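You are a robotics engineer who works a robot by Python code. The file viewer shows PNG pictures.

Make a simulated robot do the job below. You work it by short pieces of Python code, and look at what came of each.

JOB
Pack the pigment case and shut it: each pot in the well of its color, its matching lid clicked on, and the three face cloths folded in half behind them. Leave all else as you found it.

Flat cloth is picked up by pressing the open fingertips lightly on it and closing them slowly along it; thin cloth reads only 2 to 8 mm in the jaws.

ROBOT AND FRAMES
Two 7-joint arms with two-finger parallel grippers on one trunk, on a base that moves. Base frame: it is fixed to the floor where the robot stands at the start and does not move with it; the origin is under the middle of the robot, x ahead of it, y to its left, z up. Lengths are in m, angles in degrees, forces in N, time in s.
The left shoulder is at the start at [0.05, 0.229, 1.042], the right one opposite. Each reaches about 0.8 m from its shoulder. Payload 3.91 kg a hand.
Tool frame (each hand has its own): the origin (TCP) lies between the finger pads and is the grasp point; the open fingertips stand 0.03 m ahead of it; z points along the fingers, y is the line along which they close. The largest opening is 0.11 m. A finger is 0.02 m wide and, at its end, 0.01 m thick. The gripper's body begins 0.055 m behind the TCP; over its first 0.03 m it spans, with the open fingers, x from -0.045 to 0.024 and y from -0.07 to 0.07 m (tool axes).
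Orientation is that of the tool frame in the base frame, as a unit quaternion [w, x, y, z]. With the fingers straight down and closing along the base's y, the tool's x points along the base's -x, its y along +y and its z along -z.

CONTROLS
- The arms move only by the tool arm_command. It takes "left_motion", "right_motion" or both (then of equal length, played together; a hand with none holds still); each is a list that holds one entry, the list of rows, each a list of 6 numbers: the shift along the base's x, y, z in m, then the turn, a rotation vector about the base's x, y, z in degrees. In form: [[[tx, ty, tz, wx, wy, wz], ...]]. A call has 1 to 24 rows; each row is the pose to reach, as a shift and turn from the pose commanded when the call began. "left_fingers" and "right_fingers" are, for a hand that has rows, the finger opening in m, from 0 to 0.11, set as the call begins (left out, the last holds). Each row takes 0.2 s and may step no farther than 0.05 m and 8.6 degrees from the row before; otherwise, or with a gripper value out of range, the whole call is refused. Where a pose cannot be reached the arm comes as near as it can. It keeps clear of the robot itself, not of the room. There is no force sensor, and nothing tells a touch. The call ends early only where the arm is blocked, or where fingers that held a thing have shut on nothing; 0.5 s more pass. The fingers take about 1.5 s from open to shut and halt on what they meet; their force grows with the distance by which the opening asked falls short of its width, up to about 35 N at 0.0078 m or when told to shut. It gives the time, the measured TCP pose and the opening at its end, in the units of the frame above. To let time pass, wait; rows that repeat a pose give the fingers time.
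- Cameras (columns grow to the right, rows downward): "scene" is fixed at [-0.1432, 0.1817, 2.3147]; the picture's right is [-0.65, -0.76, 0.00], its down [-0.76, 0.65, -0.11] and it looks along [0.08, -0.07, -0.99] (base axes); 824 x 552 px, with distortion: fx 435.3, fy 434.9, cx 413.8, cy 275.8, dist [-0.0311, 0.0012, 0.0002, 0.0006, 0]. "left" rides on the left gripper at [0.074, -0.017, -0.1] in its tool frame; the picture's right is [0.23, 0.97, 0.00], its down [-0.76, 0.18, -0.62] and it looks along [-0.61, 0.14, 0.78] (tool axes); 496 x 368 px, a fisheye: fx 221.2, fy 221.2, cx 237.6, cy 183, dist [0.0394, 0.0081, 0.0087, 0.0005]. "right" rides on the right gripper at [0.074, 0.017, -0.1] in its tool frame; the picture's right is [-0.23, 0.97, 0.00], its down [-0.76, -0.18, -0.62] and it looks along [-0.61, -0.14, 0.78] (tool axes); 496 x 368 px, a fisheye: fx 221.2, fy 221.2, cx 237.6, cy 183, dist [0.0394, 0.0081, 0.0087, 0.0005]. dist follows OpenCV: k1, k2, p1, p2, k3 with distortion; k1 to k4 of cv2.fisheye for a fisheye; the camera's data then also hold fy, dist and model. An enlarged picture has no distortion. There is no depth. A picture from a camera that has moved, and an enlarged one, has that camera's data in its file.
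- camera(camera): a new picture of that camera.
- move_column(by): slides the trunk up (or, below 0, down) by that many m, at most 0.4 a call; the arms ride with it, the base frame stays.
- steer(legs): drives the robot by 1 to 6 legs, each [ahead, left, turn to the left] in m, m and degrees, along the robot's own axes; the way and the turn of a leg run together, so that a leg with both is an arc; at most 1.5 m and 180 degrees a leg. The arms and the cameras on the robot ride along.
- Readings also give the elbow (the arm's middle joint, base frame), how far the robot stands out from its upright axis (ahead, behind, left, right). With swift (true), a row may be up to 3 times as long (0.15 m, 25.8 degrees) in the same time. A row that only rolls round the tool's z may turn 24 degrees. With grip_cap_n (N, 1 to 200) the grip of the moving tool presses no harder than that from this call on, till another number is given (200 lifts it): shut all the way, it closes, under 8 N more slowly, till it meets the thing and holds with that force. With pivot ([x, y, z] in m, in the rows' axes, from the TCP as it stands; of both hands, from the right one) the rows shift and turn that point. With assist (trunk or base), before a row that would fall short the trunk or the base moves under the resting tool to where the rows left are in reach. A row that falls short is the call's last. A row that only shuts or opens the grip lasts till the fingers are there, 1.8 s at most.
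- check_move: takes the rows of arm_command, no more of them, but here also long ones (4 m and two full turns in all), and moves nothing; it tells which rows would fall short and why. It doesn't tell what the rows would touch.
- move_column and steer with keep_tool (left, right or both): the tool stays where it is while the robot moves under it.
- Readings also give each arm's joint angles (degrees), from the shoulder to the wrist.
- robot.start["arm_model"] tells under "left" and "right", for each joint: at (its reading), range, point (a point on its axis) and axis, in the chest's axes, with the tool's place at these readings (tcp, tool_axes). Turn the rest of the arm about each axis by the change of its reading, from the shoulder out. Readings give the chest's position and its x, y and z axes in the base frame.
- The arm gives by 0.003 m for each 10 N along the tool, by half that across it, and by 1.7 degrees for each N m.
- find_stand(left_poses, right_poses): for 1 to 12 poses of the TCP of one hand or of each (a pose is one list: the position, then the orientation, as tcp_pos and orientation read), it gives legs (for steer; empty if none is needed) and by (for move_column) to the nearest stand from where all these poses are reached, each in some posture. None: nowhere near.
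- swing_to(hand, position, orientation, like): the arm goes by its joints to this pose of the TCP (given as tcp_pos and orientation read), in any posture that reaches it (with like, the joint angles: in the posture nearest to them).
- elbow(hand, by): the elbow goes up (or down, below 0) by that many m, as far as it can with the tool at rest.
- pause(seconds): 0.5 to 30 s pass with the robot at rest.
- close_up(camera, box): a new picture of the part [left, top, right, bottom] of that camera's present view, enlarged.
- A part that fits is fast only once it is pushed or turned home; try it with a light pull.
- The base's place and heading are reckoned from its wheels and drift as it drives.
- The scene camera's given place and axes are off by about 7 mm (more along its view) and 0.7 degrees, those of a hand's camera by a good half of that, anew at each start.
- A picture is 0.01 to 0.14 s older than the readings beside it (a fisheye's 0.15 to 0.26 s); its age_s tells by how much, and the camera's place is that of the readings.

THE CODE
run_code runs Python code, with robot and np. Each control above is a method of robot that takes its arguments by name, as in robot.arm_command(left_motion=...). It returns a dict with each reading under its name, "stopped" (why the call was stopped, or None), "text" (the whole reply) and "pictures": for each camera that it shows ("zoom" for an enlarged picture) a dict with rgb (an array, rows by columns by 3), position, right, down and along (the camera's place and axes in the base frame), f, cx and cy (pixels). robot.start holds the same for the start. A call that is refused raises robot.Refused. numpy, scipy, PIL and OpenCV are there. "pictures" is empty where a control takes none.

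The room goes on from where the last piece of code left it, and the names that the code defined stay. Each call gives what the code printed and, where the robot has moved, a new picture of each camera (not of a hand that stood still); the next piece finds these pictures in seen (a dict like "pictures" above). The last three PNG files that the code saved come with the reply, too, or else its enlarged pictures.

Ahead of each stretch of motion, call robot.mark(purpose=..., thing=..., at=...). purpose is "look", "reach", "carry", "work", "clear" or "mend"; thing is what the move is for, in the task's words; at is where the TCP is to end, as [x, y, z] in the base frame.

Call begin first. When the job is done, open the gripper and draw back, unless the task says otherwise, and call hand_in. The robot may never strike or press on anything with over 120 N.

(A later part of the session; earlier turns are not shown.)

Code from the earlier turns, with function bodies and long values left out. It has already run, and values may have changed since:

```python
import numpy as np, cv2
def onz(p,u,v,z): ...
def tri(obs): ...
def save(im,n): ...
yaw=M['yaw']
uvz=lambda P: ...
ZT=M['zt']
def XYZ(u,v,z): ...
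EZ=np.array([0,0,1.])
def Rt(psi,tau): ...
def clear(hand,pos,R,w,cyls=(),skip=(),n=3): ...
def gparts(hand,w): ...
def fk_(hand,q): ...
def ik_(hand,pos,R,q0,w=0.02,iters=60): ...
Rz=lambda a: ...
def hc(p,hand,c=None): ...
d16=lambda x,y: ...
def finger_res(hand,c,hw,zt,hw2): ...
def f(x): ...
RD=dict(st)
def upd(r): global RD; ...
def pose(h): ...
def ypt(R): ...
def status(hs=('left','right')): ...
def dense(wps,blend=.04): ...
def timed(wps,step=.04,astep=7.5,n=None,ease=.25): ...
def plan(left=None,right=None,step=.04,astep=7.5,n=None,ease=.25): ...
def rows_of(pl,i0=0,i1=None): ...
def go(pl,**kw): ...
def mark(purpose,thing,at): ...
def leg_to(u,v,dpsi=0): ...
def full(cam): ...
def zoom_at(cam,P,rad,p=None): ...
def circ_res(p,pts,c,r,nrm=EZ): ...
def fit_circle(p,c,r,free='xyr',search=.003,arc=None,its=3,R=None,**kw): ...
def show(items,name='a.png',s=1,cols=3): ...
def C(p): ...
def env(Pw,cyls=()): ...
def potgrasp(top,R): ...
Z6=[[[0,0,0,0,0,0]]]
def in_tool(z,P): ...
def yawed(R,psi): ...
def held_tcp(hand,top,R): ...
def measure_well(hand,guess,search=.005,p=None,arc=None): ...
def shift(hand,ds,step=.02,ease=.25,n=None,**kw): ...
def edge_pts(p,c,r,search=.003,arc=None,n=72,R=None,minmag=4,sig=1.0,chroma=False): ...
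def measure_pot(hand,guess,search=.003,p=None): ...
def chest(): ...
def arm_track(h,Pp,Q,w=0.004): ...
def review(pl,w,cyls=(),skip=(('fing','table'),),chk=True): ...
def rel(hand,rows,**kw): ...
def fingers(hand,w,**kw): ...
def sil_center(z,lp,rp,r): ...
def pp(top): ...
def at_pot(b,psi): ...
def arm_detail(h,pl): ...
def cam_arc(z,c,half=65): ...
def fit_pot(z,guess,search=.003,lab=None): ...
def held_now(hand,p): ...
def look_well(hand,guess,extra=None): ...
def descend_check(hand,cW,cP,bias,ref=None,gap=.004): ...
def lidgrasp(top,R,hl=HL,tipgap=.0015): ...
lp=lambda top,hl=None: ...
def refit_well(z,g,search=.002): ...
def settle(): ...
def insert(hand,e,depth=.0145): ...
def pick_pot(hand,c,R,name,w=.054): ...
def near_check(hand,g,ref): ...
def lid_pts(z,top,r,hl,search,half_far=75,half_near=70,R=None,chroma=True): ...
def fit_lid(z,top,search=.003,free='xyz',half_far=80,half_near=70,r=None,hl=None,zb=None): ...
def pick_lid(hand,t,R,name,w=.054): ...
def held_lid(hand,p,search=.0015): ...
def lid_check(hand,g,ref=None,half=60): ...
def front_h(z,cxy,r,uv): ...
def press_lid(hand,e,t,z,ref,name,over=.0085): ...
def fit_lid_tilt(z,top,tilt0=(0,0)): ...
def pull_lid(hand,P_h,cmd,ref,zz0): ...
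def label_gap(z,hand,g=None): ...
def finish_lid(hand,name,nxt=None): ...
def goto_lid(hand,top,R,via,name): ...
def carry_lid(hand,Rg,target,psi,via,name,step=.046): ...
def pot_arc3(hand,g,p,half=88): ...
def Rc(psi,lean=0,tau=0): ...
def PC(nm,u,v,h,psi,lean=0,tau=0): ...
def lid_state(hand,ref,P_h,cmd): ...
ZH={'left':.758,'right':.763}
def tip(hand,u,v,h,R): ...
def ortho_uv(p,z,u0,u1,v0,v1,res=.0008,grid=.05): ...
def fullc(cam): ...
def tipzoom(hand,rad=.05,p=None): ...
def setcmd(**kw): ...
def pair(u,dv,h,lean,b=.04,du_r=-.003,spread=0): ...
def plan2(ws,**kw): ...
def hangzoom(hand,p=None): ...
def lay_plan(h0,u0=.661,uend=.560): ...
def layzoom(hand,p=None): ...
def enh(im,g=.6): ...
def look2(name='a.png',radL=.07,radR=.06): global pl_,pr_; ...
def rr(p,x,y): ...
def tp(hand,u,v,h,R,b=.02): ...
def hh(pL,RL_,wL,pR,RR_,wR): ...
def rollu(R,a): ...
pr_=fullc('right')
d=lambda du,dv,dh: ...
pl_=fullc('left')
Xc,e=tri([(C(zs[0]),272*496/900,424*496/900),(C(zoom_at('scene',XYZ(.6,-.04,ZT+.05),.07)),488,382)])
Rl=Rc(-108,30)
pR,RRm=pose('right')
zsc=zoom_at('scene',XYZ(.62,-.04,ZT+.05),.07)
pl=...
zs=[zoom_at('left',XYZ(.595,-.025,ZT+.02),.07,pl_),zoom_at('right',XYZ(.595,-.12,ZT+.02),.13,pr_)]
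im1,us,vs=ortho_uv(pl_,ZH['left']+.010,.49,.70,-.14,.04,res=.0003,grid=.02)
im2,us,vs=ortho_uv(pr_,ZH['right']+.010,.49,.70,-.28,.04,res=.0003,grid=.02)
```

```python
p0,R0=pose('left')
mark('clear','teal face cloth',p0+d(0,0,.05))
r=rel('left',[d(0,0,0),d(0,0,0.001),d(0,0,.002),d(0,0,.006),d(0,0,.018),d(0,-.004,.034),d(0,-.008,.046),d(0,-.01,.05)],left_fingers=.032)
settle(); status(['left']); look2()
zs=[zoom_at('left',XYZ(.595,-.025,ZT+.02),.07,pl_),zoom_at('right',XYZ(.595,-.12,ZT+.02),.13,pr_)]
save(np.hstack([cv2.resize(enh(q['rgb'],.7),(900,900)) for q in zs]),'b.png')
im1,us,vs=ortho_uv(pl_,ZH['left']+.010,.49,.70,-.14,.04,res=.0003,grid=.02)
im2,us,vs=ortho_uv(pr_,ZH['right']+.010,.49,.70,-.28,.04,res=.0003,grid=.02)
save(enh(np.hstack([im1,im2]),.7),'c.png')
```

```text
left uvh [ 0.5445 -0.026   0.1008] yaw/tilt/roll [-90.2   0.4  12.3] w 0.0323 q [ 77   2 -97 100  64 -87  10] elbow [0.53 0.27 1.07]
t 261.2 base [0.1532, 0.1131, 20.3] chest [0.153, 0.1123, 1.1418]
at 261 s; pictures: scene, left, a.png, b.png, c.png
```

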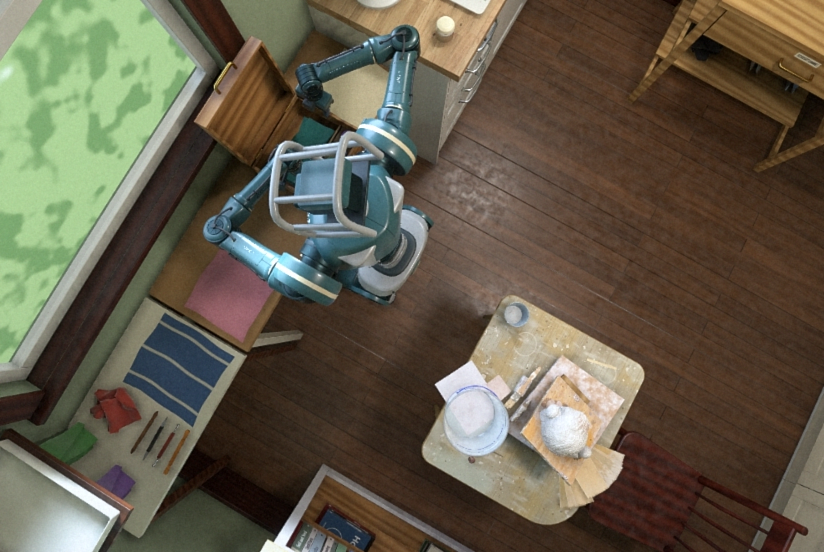

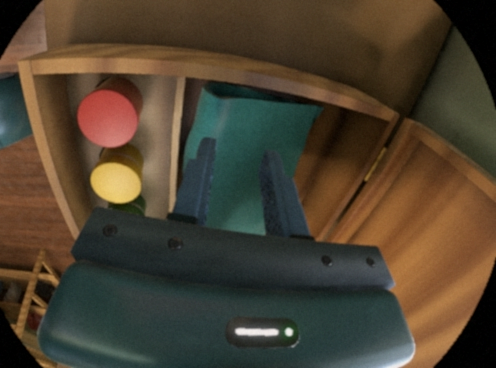

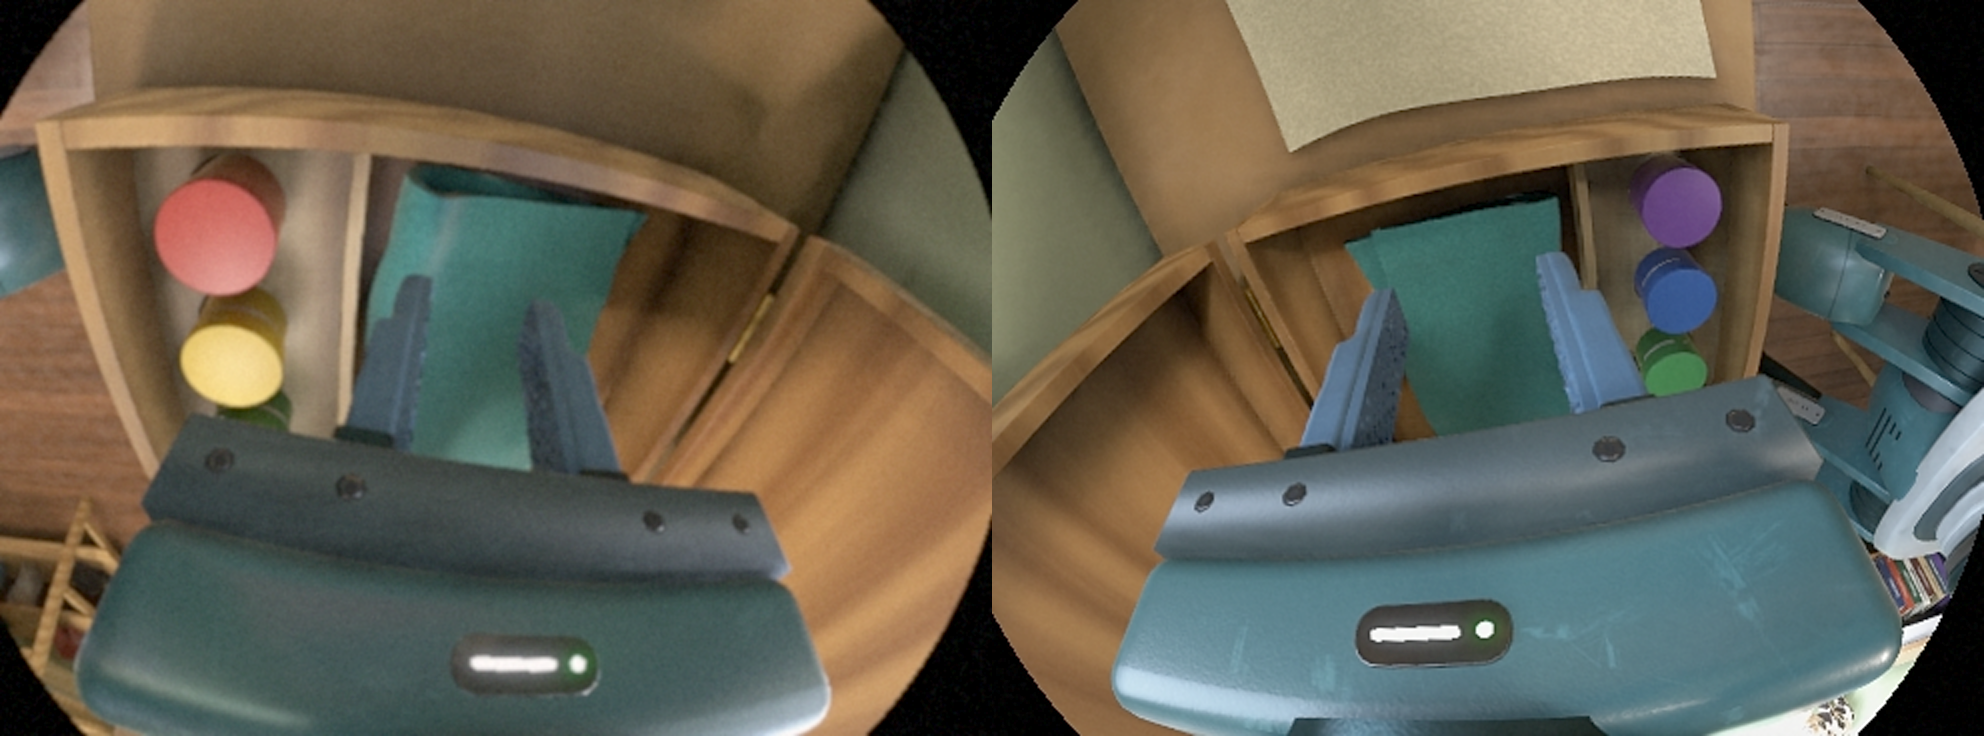

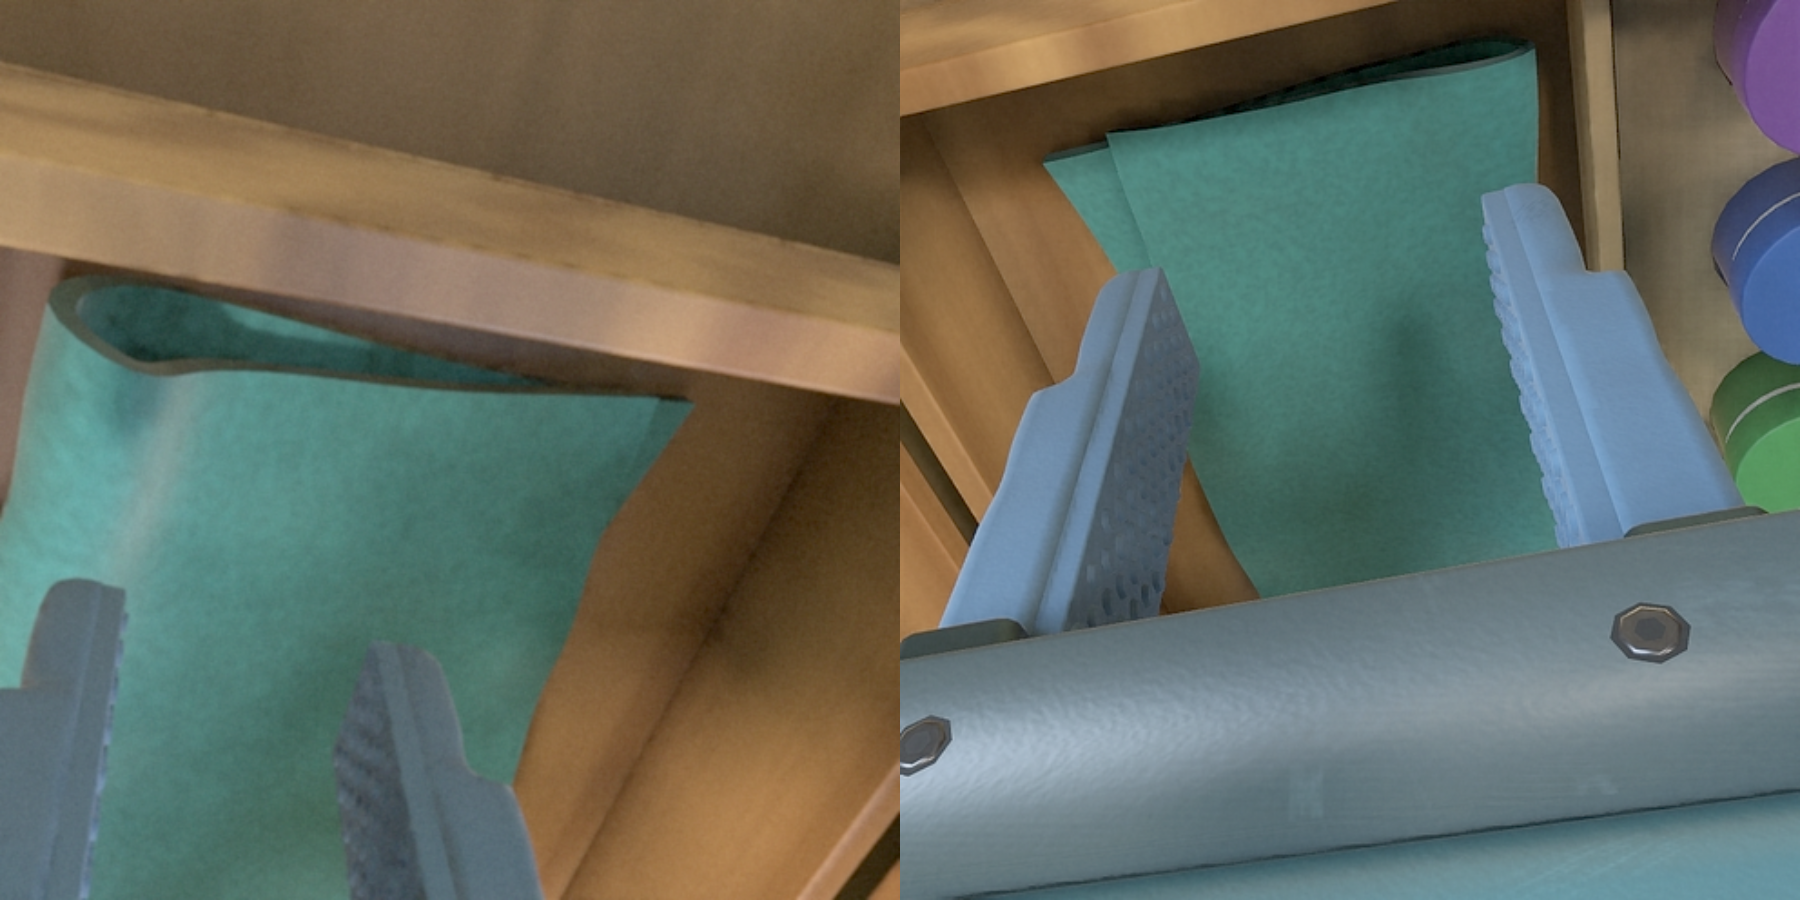

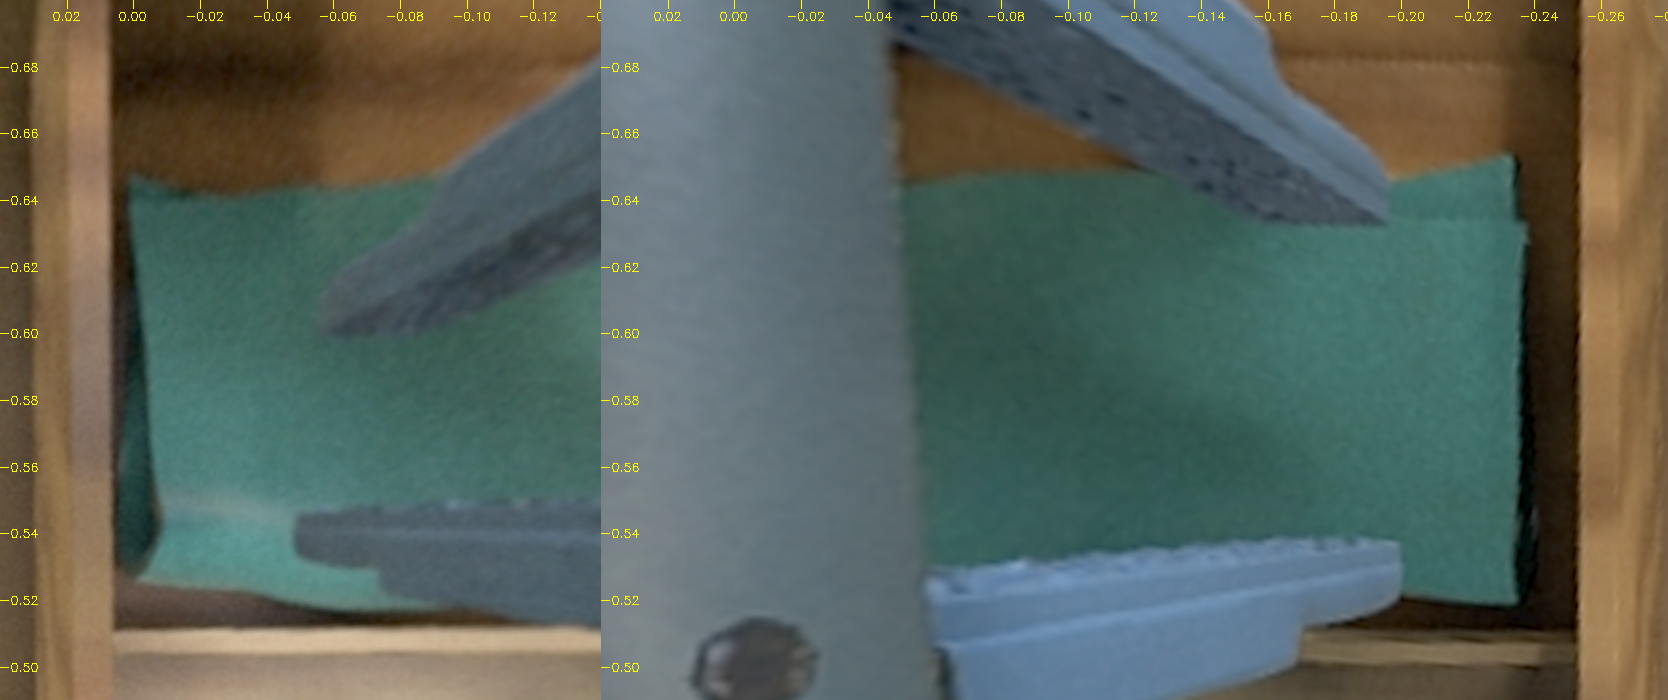

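```python
ps_=fullc('scene')
im,us,vs=ortho_uv(ps_,ZT+.002,.36,.74,.26,.66,res=.0006,grid=.05); save(im,'a.png')
RLp=Rc(-90,0); RRp=Rc(90,0)
pl=plan(left=[tp('left',.55,.0,.115,Rc(-90,8),.04),tp('left',.546,.2,.11,Rc(-90,2),.06),tp('left',.545,.361,.065,RLp)],
        right=[tp('right',.55,-.19,.125,Rc(90,3),.04),tp('right',.545,.03,.12,Rc(90,1),.06),tp('right',.541,.18,.065,RRp)],step=.042,astep=7)
review(pl,.048)
print([hh(a,Ra,.048,b,Rb,.048) for a,Ra,b,Rb in zip(pl['left'][1],pl['left'][2].as_matrix(),pl['right'][1],pl['right'][2].as_matrix())])
print(leg_to(.18,.24,0)); print({k:v for k,v in RD.items() if 'stand' in k or 'out' in k})
```

```text
left 14 rows; hand [((0.0307, 'fing', 'div'), 0), ((0.0311, 'fing', 'lside'), 1)] | arm (0.149, 'lid', 26, np.float64(0.0), [0.53, 0.34, 1.1]) min joint margin 19 max err 0.0 q end [ 78  72 -96 121  78 -77 -40]
right 14 rows; hand [((0.0493, 'fing', 'lside'), 8), ((0.0558, 'fing', 'lside'), 7)] | arm (0.128, 'lid', 26, np.float64(0.0), [0.54, -0.17, 1.09]) min joint margin 16 max err 0.0 q end [ 79  -7 -96  84  79 -85   2]
every row is in reach
[0.1203, 0.1096, 0.0956, 0.091, 0.0884, 0.0857, 0.0832, 0.0807, 0.0786, 0.077, 0.0761, 0.0756, 0.0752, 0.075]
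[-0.0025, 0.1866, -0.15]
{'stands out': [0.43, 0.3, 0.3, 0.58], "left joints allow a turn about the tool's z of": [190.0, -190.0], "right joints allow a turn about the tool's z of": [210.0, -130.0]}
at 261 s; pictures: scene, a.png
```

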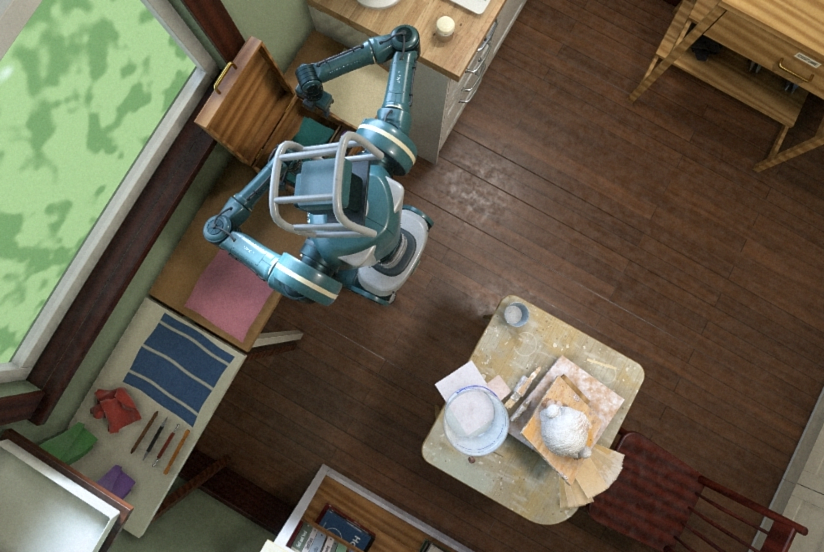

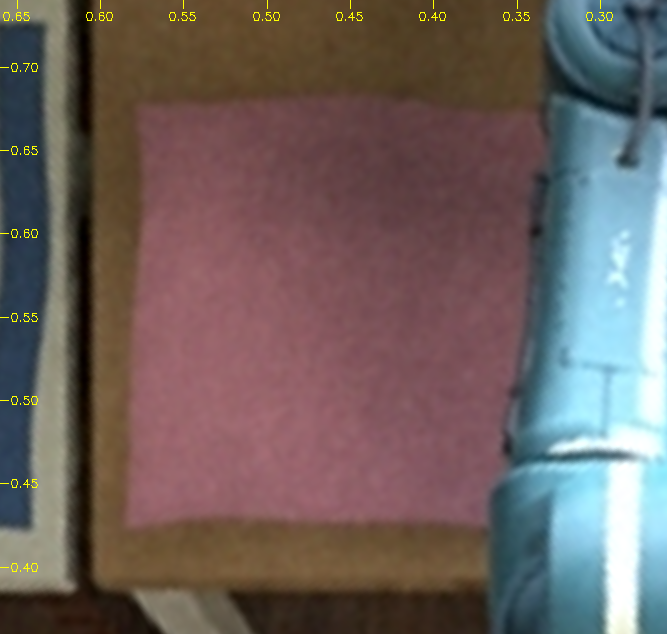

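```python
pl=plan(left=[tp('left',.55,.0,.115,Rc(-90,8),.04),tp('left',.549,.2,.11,Rc(-90,2),.06),tp('left',.551,.361,.065,RLp)],
        right=[tp('right',.55,-.19,.125,Rc(90,3),.04),tp('right',.548,.03,.12,Rc(90,1),.06),tp('right',.547,.182,.065,RRp)],step=.042,astep=7)
mark('reach','pink face cloth',tip('left',.549,.547,.065,RLp))
go(pl,left_fingers=.048,right_fingers=.048); status()
r=upd(robot.steer(legs=[leg_to(.18,.24,0)])); settle(); status(); look2()
im1,us,vs=ortho_uv(pl_,ZH['left']+.002,.39,.71,.42,.62,res=.0004,grid=.02)
im2,us,vs=ortho_uv(pr_,ZH['right']+.002,.39,.71,.29,.49,res=.0004,grid=.02)
save(enh(np.hstack([im1,im2]),.8),'c.png')
```

```text
left uvh [0.5512 0.3611 0.0961] yaw/tilt/roll [-90.2  -0.4   0.1] w 0.0484 q [ 75  71 -93 119  77 -78 -41] elbow [0.35 0.57 1.11]
right uvh [0.5464 0.1818 0.1012] yaw/tilt/roll [90.1  0.3  0.2] w 0.0482 q [ 76  -7 -92  82  76 -88   0] elbow [ 0.53 -0.12  1.06]
t 264.4 base [0.1532, 0.113, 20.3] chest [0.1531, 0.1124, 1.1415]
left uvh [0.5495 0.548  0.0967] yaw/tilt/roll [-90.4  -0.5   0.2] w 0.0484 q [ 75  71 -93 120  77 -78 -40] elbow [0.35 0.76 1.11]
right uvh [0.5448 0.3689 0.1015] yaw/tilt/roll [89.8  0.2  0.1] w 0.0482 q [ 76  -7 -92  82  76 -88   0] elbow [0.52 0.07 1.06]
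t 267.2 base [0.0849, 0.2855, 19.9] chest [0.086, 0.2886, 1.1415]
at 267 s; pictures: scene, right, left, a.png, c.png
```

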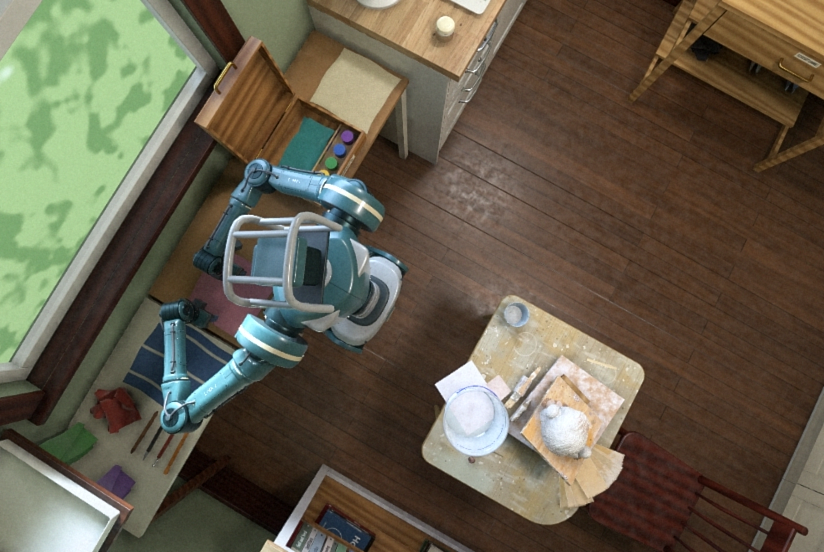

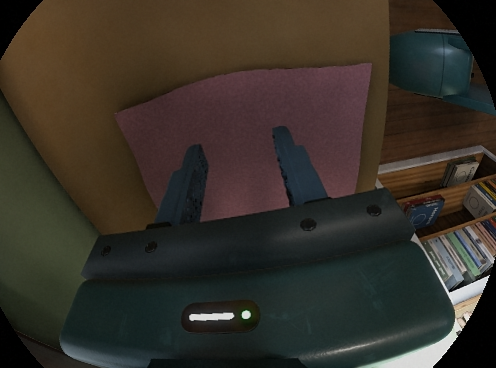

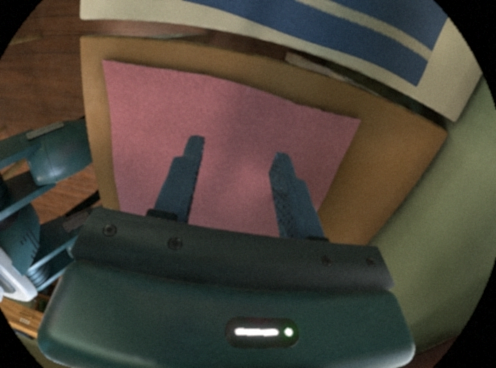

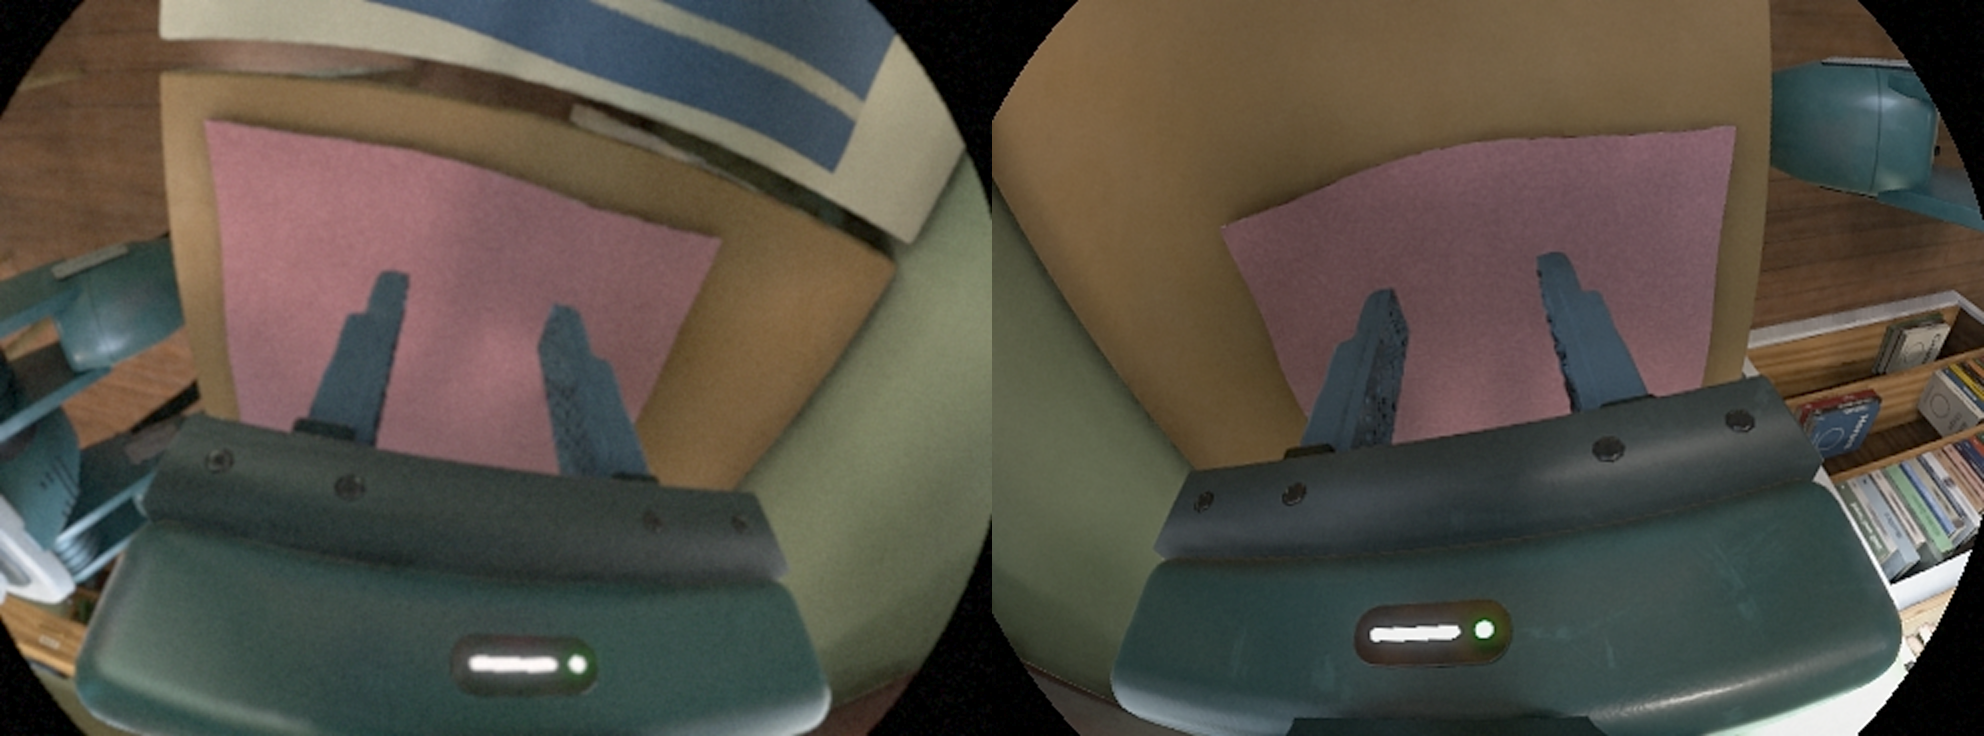

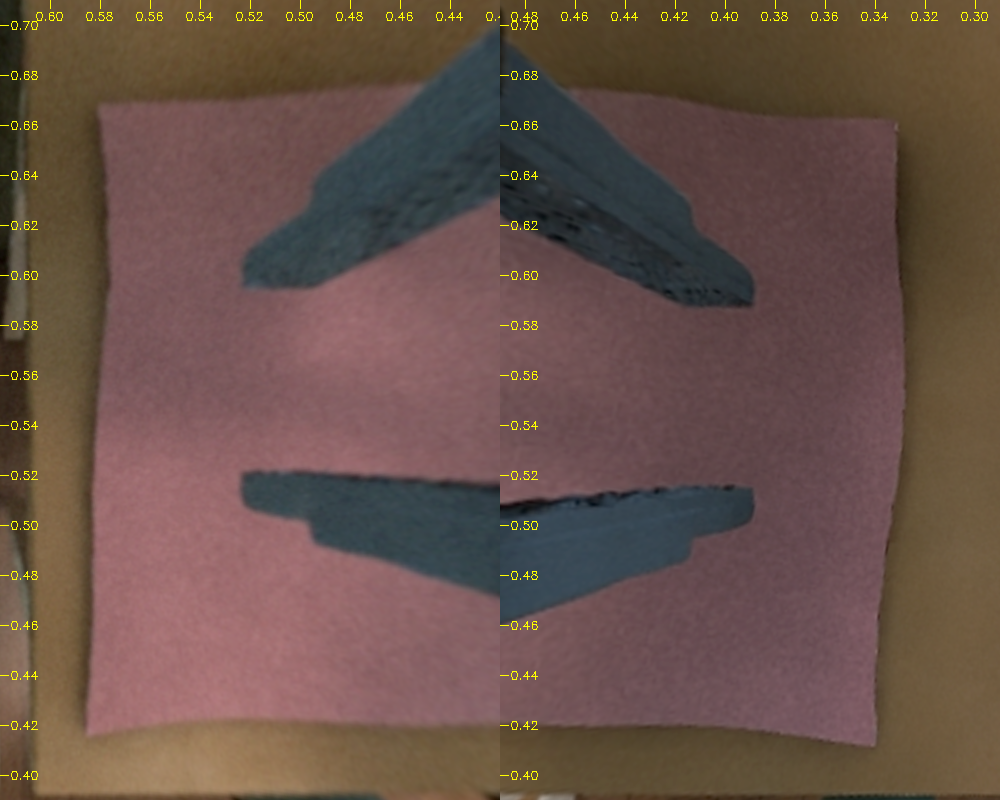

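```python
GRIP={'left':np.array([.544,.551]),'right':np.array([.538,.360])}
PL=tip('left',*GRIP['left'],.0012,RLp); PR=tip('right',*GRIP['right'],.0012,RRp)
pl=plan(left=[(PL+EZ*.025,RLp,.01),(PL,RLp)],right=[(PR+EZ*.025,RRp,.01),(PR,RRp)],step=.016)
mark('reach','pink face cloth',PL)
go(pl,left_fingers=.038,right_fingers=.038)
print(uvz(pose('left')[0])-uvz(PL),uvz(pose('right')[0])-uvz(PR)); status()
```

```text
[ 0.0008 -0.0002  0.0024] [-0.0002  0.0001  0.0017]
left uvh [0.5448 0.5508 0.0352] yaw/tilt/roll [-89.8  -0.1   0.5] w 0.037 q [ 68  69 -96 115  70 -70 -40] elbow [0.35 0.75 1.09]
right uvh [0.5378 0.3601 0.0395] yaw/tilt/roll [90.2  0.3  0.1] w 0.0365 q [ 70  -6 -97  81  71 -82  -1] elbow [0.52 0.06 1.03]
t 269.3 base [0.0849, 0.2855, 19.9] chest [0.0856, 0.2879, 1.1419]
at 269 s; pictures: scene, right, left
```

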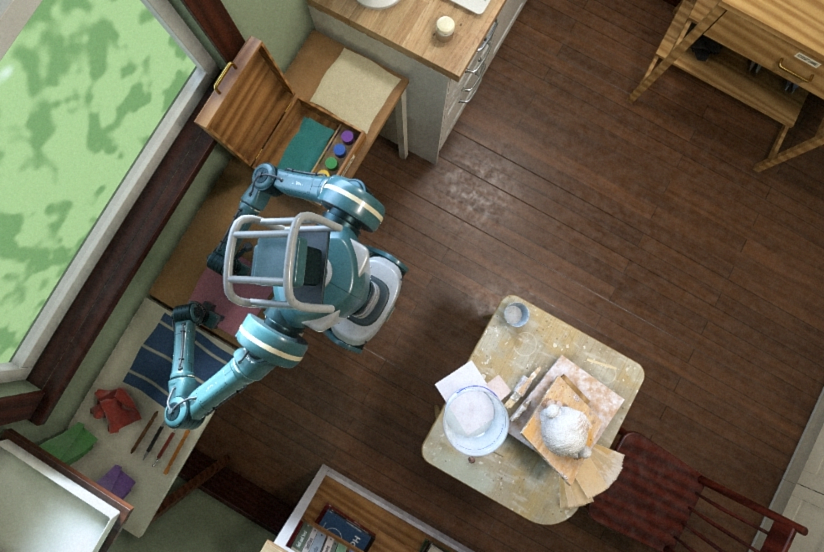

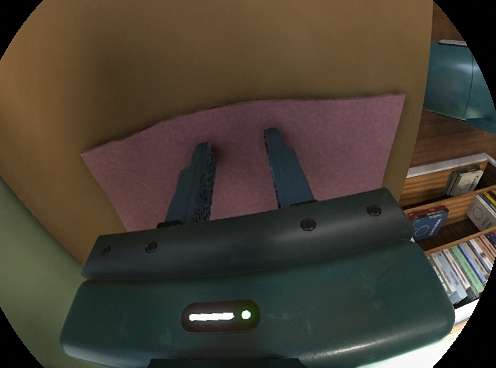

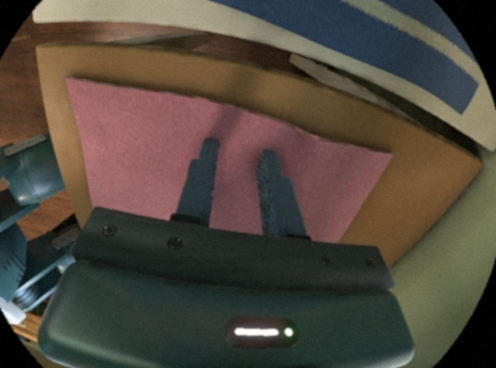

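```python
print(Z6)
mark('reach','pink face cloth',PL)
r=upd(robot.arm_command(left_motion=[[[0,0,0,0,0,0]]],right_motion=[[[0,0,0,0,0,0]]],left_fingers=0,right_fingers=0,grip_cap_n=7.5))
print(r['left_width'],r['right_width'],r['t']); print(r['text'][:400])
pl_=fullc('left'); pr_=fullc('right')
zs=[tipzoom('left',.05,pl_),tipzoom('right',.05,pr_)]
save(np.hstack([cv2.resize(enh(q['rgb'],.7),(800,800)) for q in zs]),'b.png')
```

```text
[[[0, 0, 0, 0, 0, 0]]]
0.0055 0.0053 272.8
t: 272.8
left_tcp_pos: [0.3213, 0.7047, 0.7916]
left_orientation: [0.003, 0.573, 0.82, 0.002]
left_width: 0.0055
left_joint angles: [67.4, 69.4, -95.4, 115.2, 70.4, -69.5, -40.1]
left_elbow: [0.0679, 0.8272, 1.0909]
right_tcp_pos: [0.3805, 0.5236, 0.7957]
right_orientation: [-0.001, 0.821, -0.571, -0.001]
right_width: 0.0053
right_joint angles: [69.4, -6.1, -97.0, 80.8, 70.4, -82.3, -0.9]
right_el
at 273 s; pictures: scene, right, left, b.png
```

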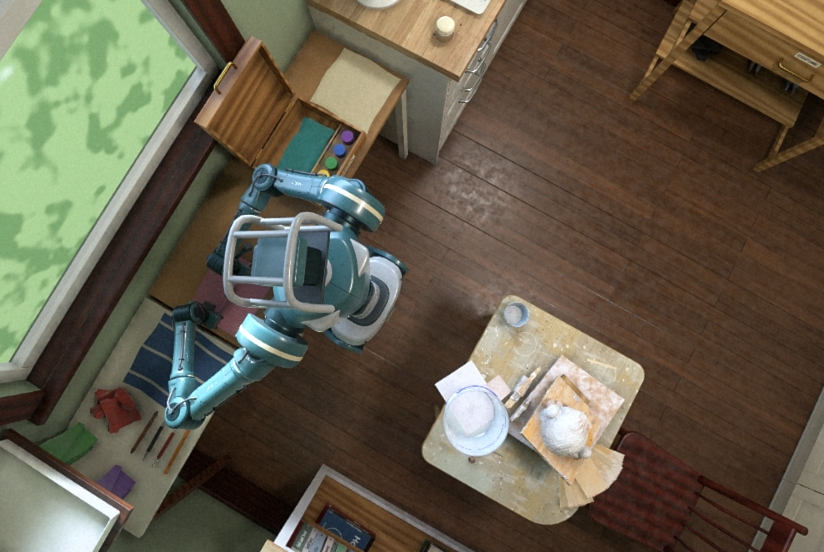

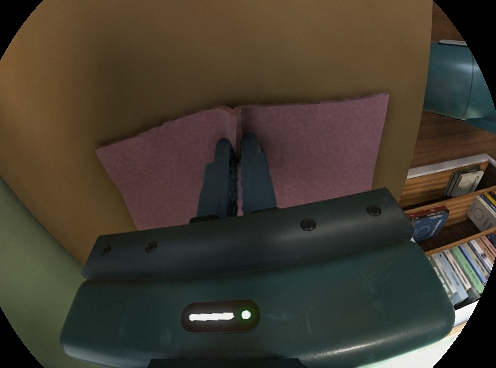

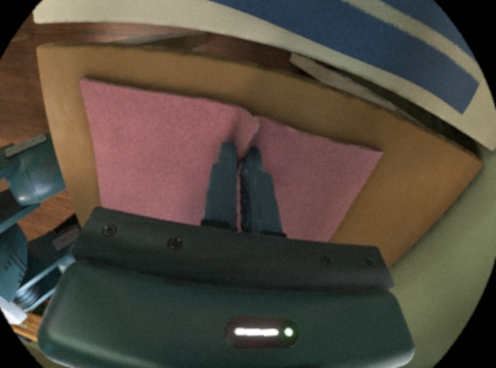

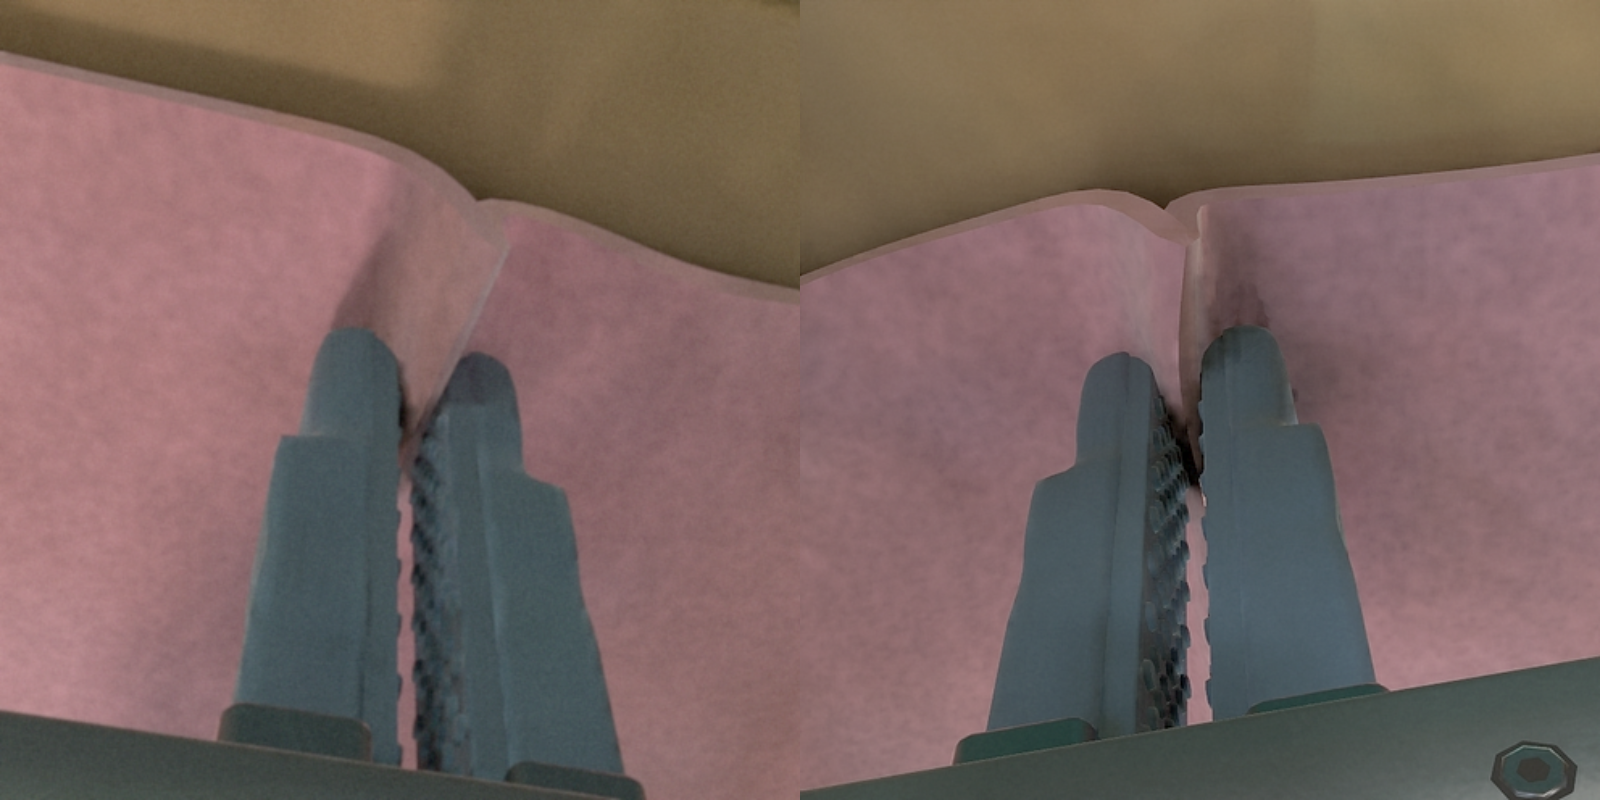

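```python
ps_=fullc('scene')
zb=zoom_at('scene',XYZ(.45,-.5,.7),.4,ps_)
save(zb['rgb'],'a.png')
im,us,vs=ortho_uv(ps_,.2,-.25,.6,-.7,.65,res=.0015,grid=.1)
im2,us,vs=ortho_uv(zb,ZT+.002,.3,.85,-.75,-.2,res=.001,grid=.05)
save(im,'b.png'); save(im2,'c.png')
```

```text
at 273 s; pictures: a.png, b.png, c.png
```

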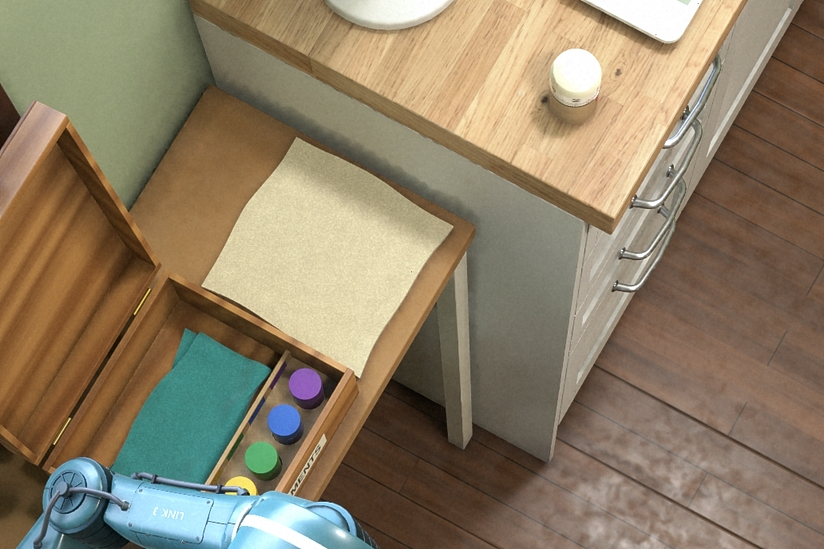

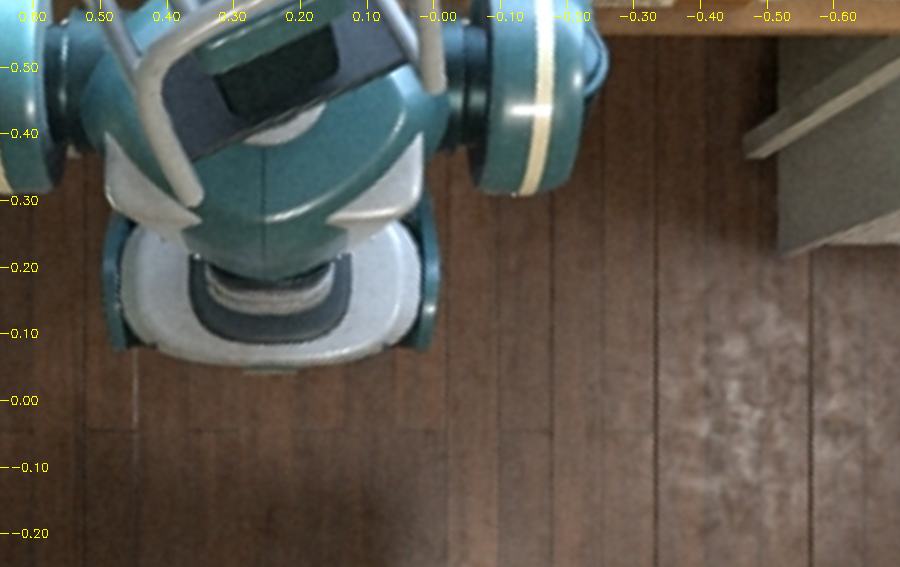

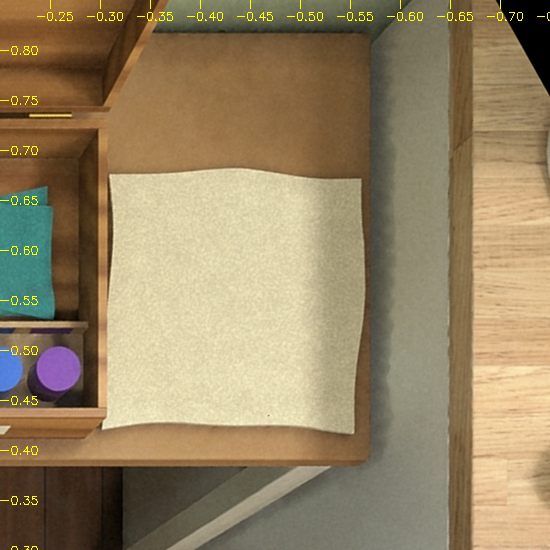

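```python
def armpts(h,q,c,A):
    pts=fk_(h,q)[2]@A.T+c; S,E,W=pts[1],pts[3],pts[5]
    P=np.array([S+(E-S)*t for t in np.linspace(0,1,7)]+[E+(W-E)*t for t in np.linspace(0,1,9)[1:]])
    rad=np.array([.075,.06,.05,.048,.048,.05,.06,.05,.045,.042,.04,.04,.04,.045,.055]); return P,rad
JAR=((.32,-.706),.04,.17,.26)
def sim2(WL,WR,stand,qL,qR,w=.004,wd=(.038,.038),every=3,step=.04,astep=7.5):
    c=XYZ(*stand[:3]); A=Rz(yaw+np.radians(stand[3] if len(stand)>3 else 0))
    N=max(timed(W_,step,astep)[2] for W_ in (WL,WR)); T={h:timed(W_,step,astep,N)[:2] for h,W_ in (('left',WL),('right',WR))}
    q={'left':np.array(qL,float),'right':np.array(qR,float)}
    for i in range(N):
        out=[]; PP_={}
        for h,w_ in zip(('left','right'),wd):
            p,R=T[h][0][i],T[h][1][i].as_matrix()
            q[h],e,mg,el=ik_(h,A.T@(p-c),A.T@R,q[h],w=w,iters=20)
            P,rad=armpts(h,q[h],c,A); D=env(P,[JAR]); k=min(D,key=lambda k:(D[k]-rad).min())
            G=np.vstack(list(gparts(h,w_).values()))@R.T+p
            PP_[h]=(np.vstack([P,G[::5]]),np.r_[rad,np.zeros(len(G[::5]))])
            out.append('%s e%.3f m%d arm %.3f %s hand %s el %s'%(np.round(q[h]).astype(int),e,mg,(D[k]-rad).min(),k,clear(h,p,R,w_,[JAR],(('fing','table'),),1)[0],uvz(P[6]).round(2)))
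        (a,ra),(b,rb)=PP_['left'],PP_['right']; aa=(np.linalg.norm(a[:,None]-b[None],axis=2)-ra[:,None]-rb[None]).min()
        if i%every==0 or i==N-1: print(i,'aa %.3f'%aa,'\n   L',out[0],'\n   R',out[1])
    return q['left'],q['right']
stC=(.18,-.26,1.142)
qL=RD['left_joint angles']; qR=RD['right_joint angles']
WL=[tp('left',.544,.051,.0,RLp),tp('left',.56,-.028,.205,RLp),tp('left',.655,-.028,.14,Rc(-90,12)),tp('left',.555,-.028,.036,Rc(-90,26))]
WR=[tp('right',.538,-.14,.0,RRp),tp('right',.56,-.219,.205,RRp),tp('right',.655,-.219,.14,Rc(90,12)),tp('right',.555,-.219,.036,Rc(90,26))]
q1=sim2(WL,WR,stC,qL,qR,every=4)
print('-----')
WL=[WL[-1],tp('left',.545,-.05,.125,Rc(-80,14)),tp('left',.47,-.33,.13,Rt(-15,0),.06),tp('left',.456,-.435,.065,Rt(0,0)),tp('left',.456,-.435,0,Rt(0,0))]
WR=[WR[-1],tp('right',.56,-.235,.125,Rc(100,14)),tp('right',.62,-.41,.13,Rt(165,0),.06),tp('right',.636,-.435,.065,Rt(180,0)),tp('right',.636,-.435,0,Rt(180,0))]
q2=sim2(WL,WR,stC,*q1,every=3)
```

```text
0 aa 0.081 
   L [ 67  69 -94 115  71 -70 -40] e0.000 m28 arm 0.104 lside hand (0.0082, 'fing', 'div') el [0.35 0.25 1.09] 
   R [ 70  -6 -97  81  70 -83  -1] e0.000 m17 arm 0.101 cab hand (-0.0027, 'fing', 'div') el [ 0.52 -0.44  1.03]
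4 aa 0.081 
   L [ 76  67 -85 122  81 -86 -34] e0.000 m21 arm 0.119 lid hand (0.0408, 'fing', 'lside') el [0.37 0.25 1.11] 
   R [ 82   2 -91  94  82 -89   1] e0.000 m25 arm 0.122 lid hand (0.0751, 'fing', 'div') el [ 0.54 -0.48  1.1 ]
8 aa 0.081 
   L [ 86  57 -85 116  84 -89 -31] e0.000 m25 arm 0.093 lid hand (0.0587, 'body', 'lid') el [0.41 0.22 1.13] 
   R [ 94   9 -92  93  87 -87  -5] e0.000 m27 arm 0.094 lid hand (0.0595, 'body', 'lid') el [ 0.54 -0.52  1.16]
12 aa 0.081 
   L [ 70  64 -93 130  48 -72 -16] e0.000 m14 arm 0.154 lside hand (0.0401, 'fing', 'lside') el [0.38 0.24 1.09] 
   R [  86    7 -106  106   59  -80   16] e0.000 m29 arm 0.132 cab hand (0.0429, 'fing', 'rside') el [ 0.54 -0.51  1.11]
15 aa 0.081 
   L [ 60  66 -94 134  33 -71 -10] e0.000 m9 arm 0.117 front hand (0.0075, 'fing', 'div') el [0.35 0.24 1.07] 
   R [  80    5 -110  110   49  -84   24] e0.000 m27 arm 0.107 cab hand (0.011, 'fing', 'div') el [ 0.53 -0.5   1.08]
-----
0 aa 0.081 
   L [ 59  66 -92 135  34 -72 -11] e0.000 m9 arm 0.122 front hand (0.0102, 'fing', 'div') el [0.35 0.24 1.07] 
   R [  80    5 -109  110   49  -85   23] e0.000 m28 arm 0.106 cab hand (0.0127, 'fing', 'div') el [ 0.53 -0.5   1.08]
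3 aa 0.077 
   L [ 66  64 -84 137  54 -82  -9] e0.000 m7 arm 0.188 lid hand (0.0476, 'fing', 'div') el [0.37 0.24 1.08] 
   R [  86   10 -102  112   63  -85   10] e0.000 m30 arm 0.133 cab hand (0.0363, 'fing', 'rside') el [ 0.54 -0.52  1.12]
6 aa 0.051 
   L [ 75  46 -84 134  68 -95  22] e0.000 m9 arm 0.187 lid hand (0.0833, 'fing', 'div') el [0.45 0.18 1.08] 
   R [ 92  19 -99 113  77 -81 -18] e0.000 m30 arm 0.144 lid hand (0.0585, 'fing', 'rside') el [ 0.53 -0.57  1.15]
9 aa 0.035 
   L [ 81  25 -89 126  76 -95  58] e0.000 m18 arm 0.157 lid hand (0.0683, 'fing', 'rside') el [0.52 0.08 1.09] 
   R [ 92  30 -99 113  82 -79 -50] e0.000 m31 arm 0.117 lid hand (0.0707, 'fing', 'rside') el [ 0.51 -0.63  1.15]
12 aa 0.039 
   L [ 84   7 -92 113  83 -90  86] e0.000 m24 arm 0.131 lid hand (0.0605, 'fing', 'rside') el [ 0.54 -0.01  1.11] 
   R [ 92  37 -98 109  87 -81 -83] e0.000 m33 arm 0.109 lid hand (0.0835, 'body', 'lid') el [ 0.49 -0.66  1.15]
15 aa 0.061 
   L [ 81 -12 -98  93  81 -85 102] e0.000 m11 arm 0.142 lid hand (0.0938, 'body', 'cab') el [ 0.52 -0.11  1.09] 
   R [  87   41  -99  103   85  -79 -113] e0.000 m35 arm 0.090 cyl0 hand (0.0731, 'body', 'cab') el [ 0.48 -0.68  1.13]
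18 aa 0.058 
   L [  71  -17 -102   82   73  -81  103] e0.000 m5 arm 0.087 cab hand (0.067, 'body', 'cab') el [ 0.5  -0.14  1.04] 
   R [  78   40 -100   97   78  -74 -120] e0.000 m41 arm 0.068 cab hand (0.067, 'body', 'cab') el [ 0.47 -0.67  1.09]
20 aa 0.058 
   L [  67  -17 -102   81   69  -82  101] e0.000 m5 arm 0.080 cab hand (0.067, 'body', 'cab') el [ 0.5  -0.14  1.03] 
   R [  75   39  -99   96   76  -73 -121] e0.000 m41 arm 0.056 cab hand (0.067, 'body', 'cab') el [ 0.47 -0.67  1.07]
at 273 s; pictures: none, as the robot has not moved
```

```python
Pl=onz(C(ps_),376,2,.94) if True else None
print('lamp base',uvz(Pl))
cands=[]
def scan(nm,o,depth=0):
    if isinstance(o,dict) and 'rgb' in o and 'along' in o:
        T=XYZ(uvz(Pl)[0],uvz(Pl)[1],1.15); dd=T-np.array(o['position']); dd/=np.linalg.norm(dd)
        a=np.degrees(np.arccos(dd@np.array(o['along'])))
        if a<65 and o.get('model')=='fisheye': cands.append((round(a),nm,o))
    elif depth<3 and isinstance(o,dict):
        for k,v in o.items(): scan(nm+'.'+str(k),v,depth+1)
    elif depth<3 and isinstance(o,(list,tuple)) and len(o)<50:
        for k,v in enumerate(o): scan(nm+'.'+str(k),v,depth+1)
for k,v in list(globals().items()):
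    if k not in('cands',) and not k.startswith('__'): scan(k,v)
scan('start',robot.start)
cands.sort(key=lambda x:x[0]); print([(a,n,uvz(np.array(o['position'])).round(2)) for a,n,o in cands])
if cands:
    ims=[enh(o['rgb'],.8) for a,n,o in cands[:8]]
    while len(ims)%4: ims.append(np.zeros_like(ims[0]))
    save(np.vstack([np.hstack(ims[i:i+4]) for i in range(0,len(ims),4)]),'a.png')
```

```text
lamp base [ 0.5761 -0.6694  0.94  ]
[(47, 'R2', array([ 0.15, -0.44,  1.16])), (48, 'S0.right', array([ 0.24, -0.13,  1.25])), (48, 'st.pictures.right', array([ 0.24, -0.13,  1.25])), (48, 'RD.pictures.right', array([ 0.24, -0.13,  1.25])), (48, 'start.pictures.right', array([ 0.24, -0.13,  1.25])), (56, 'p', array([ 0.44, -0.08,  0.94])), (58, 'pb', array([ 0.44, -0.14,  0.9 ])), (63, 'seen.left', array([0.53, 0.62, 0.89])), (63, 'pl_', array([0.53, 0.62, 0.89]))]
at 273 s; pictures: a.png
```

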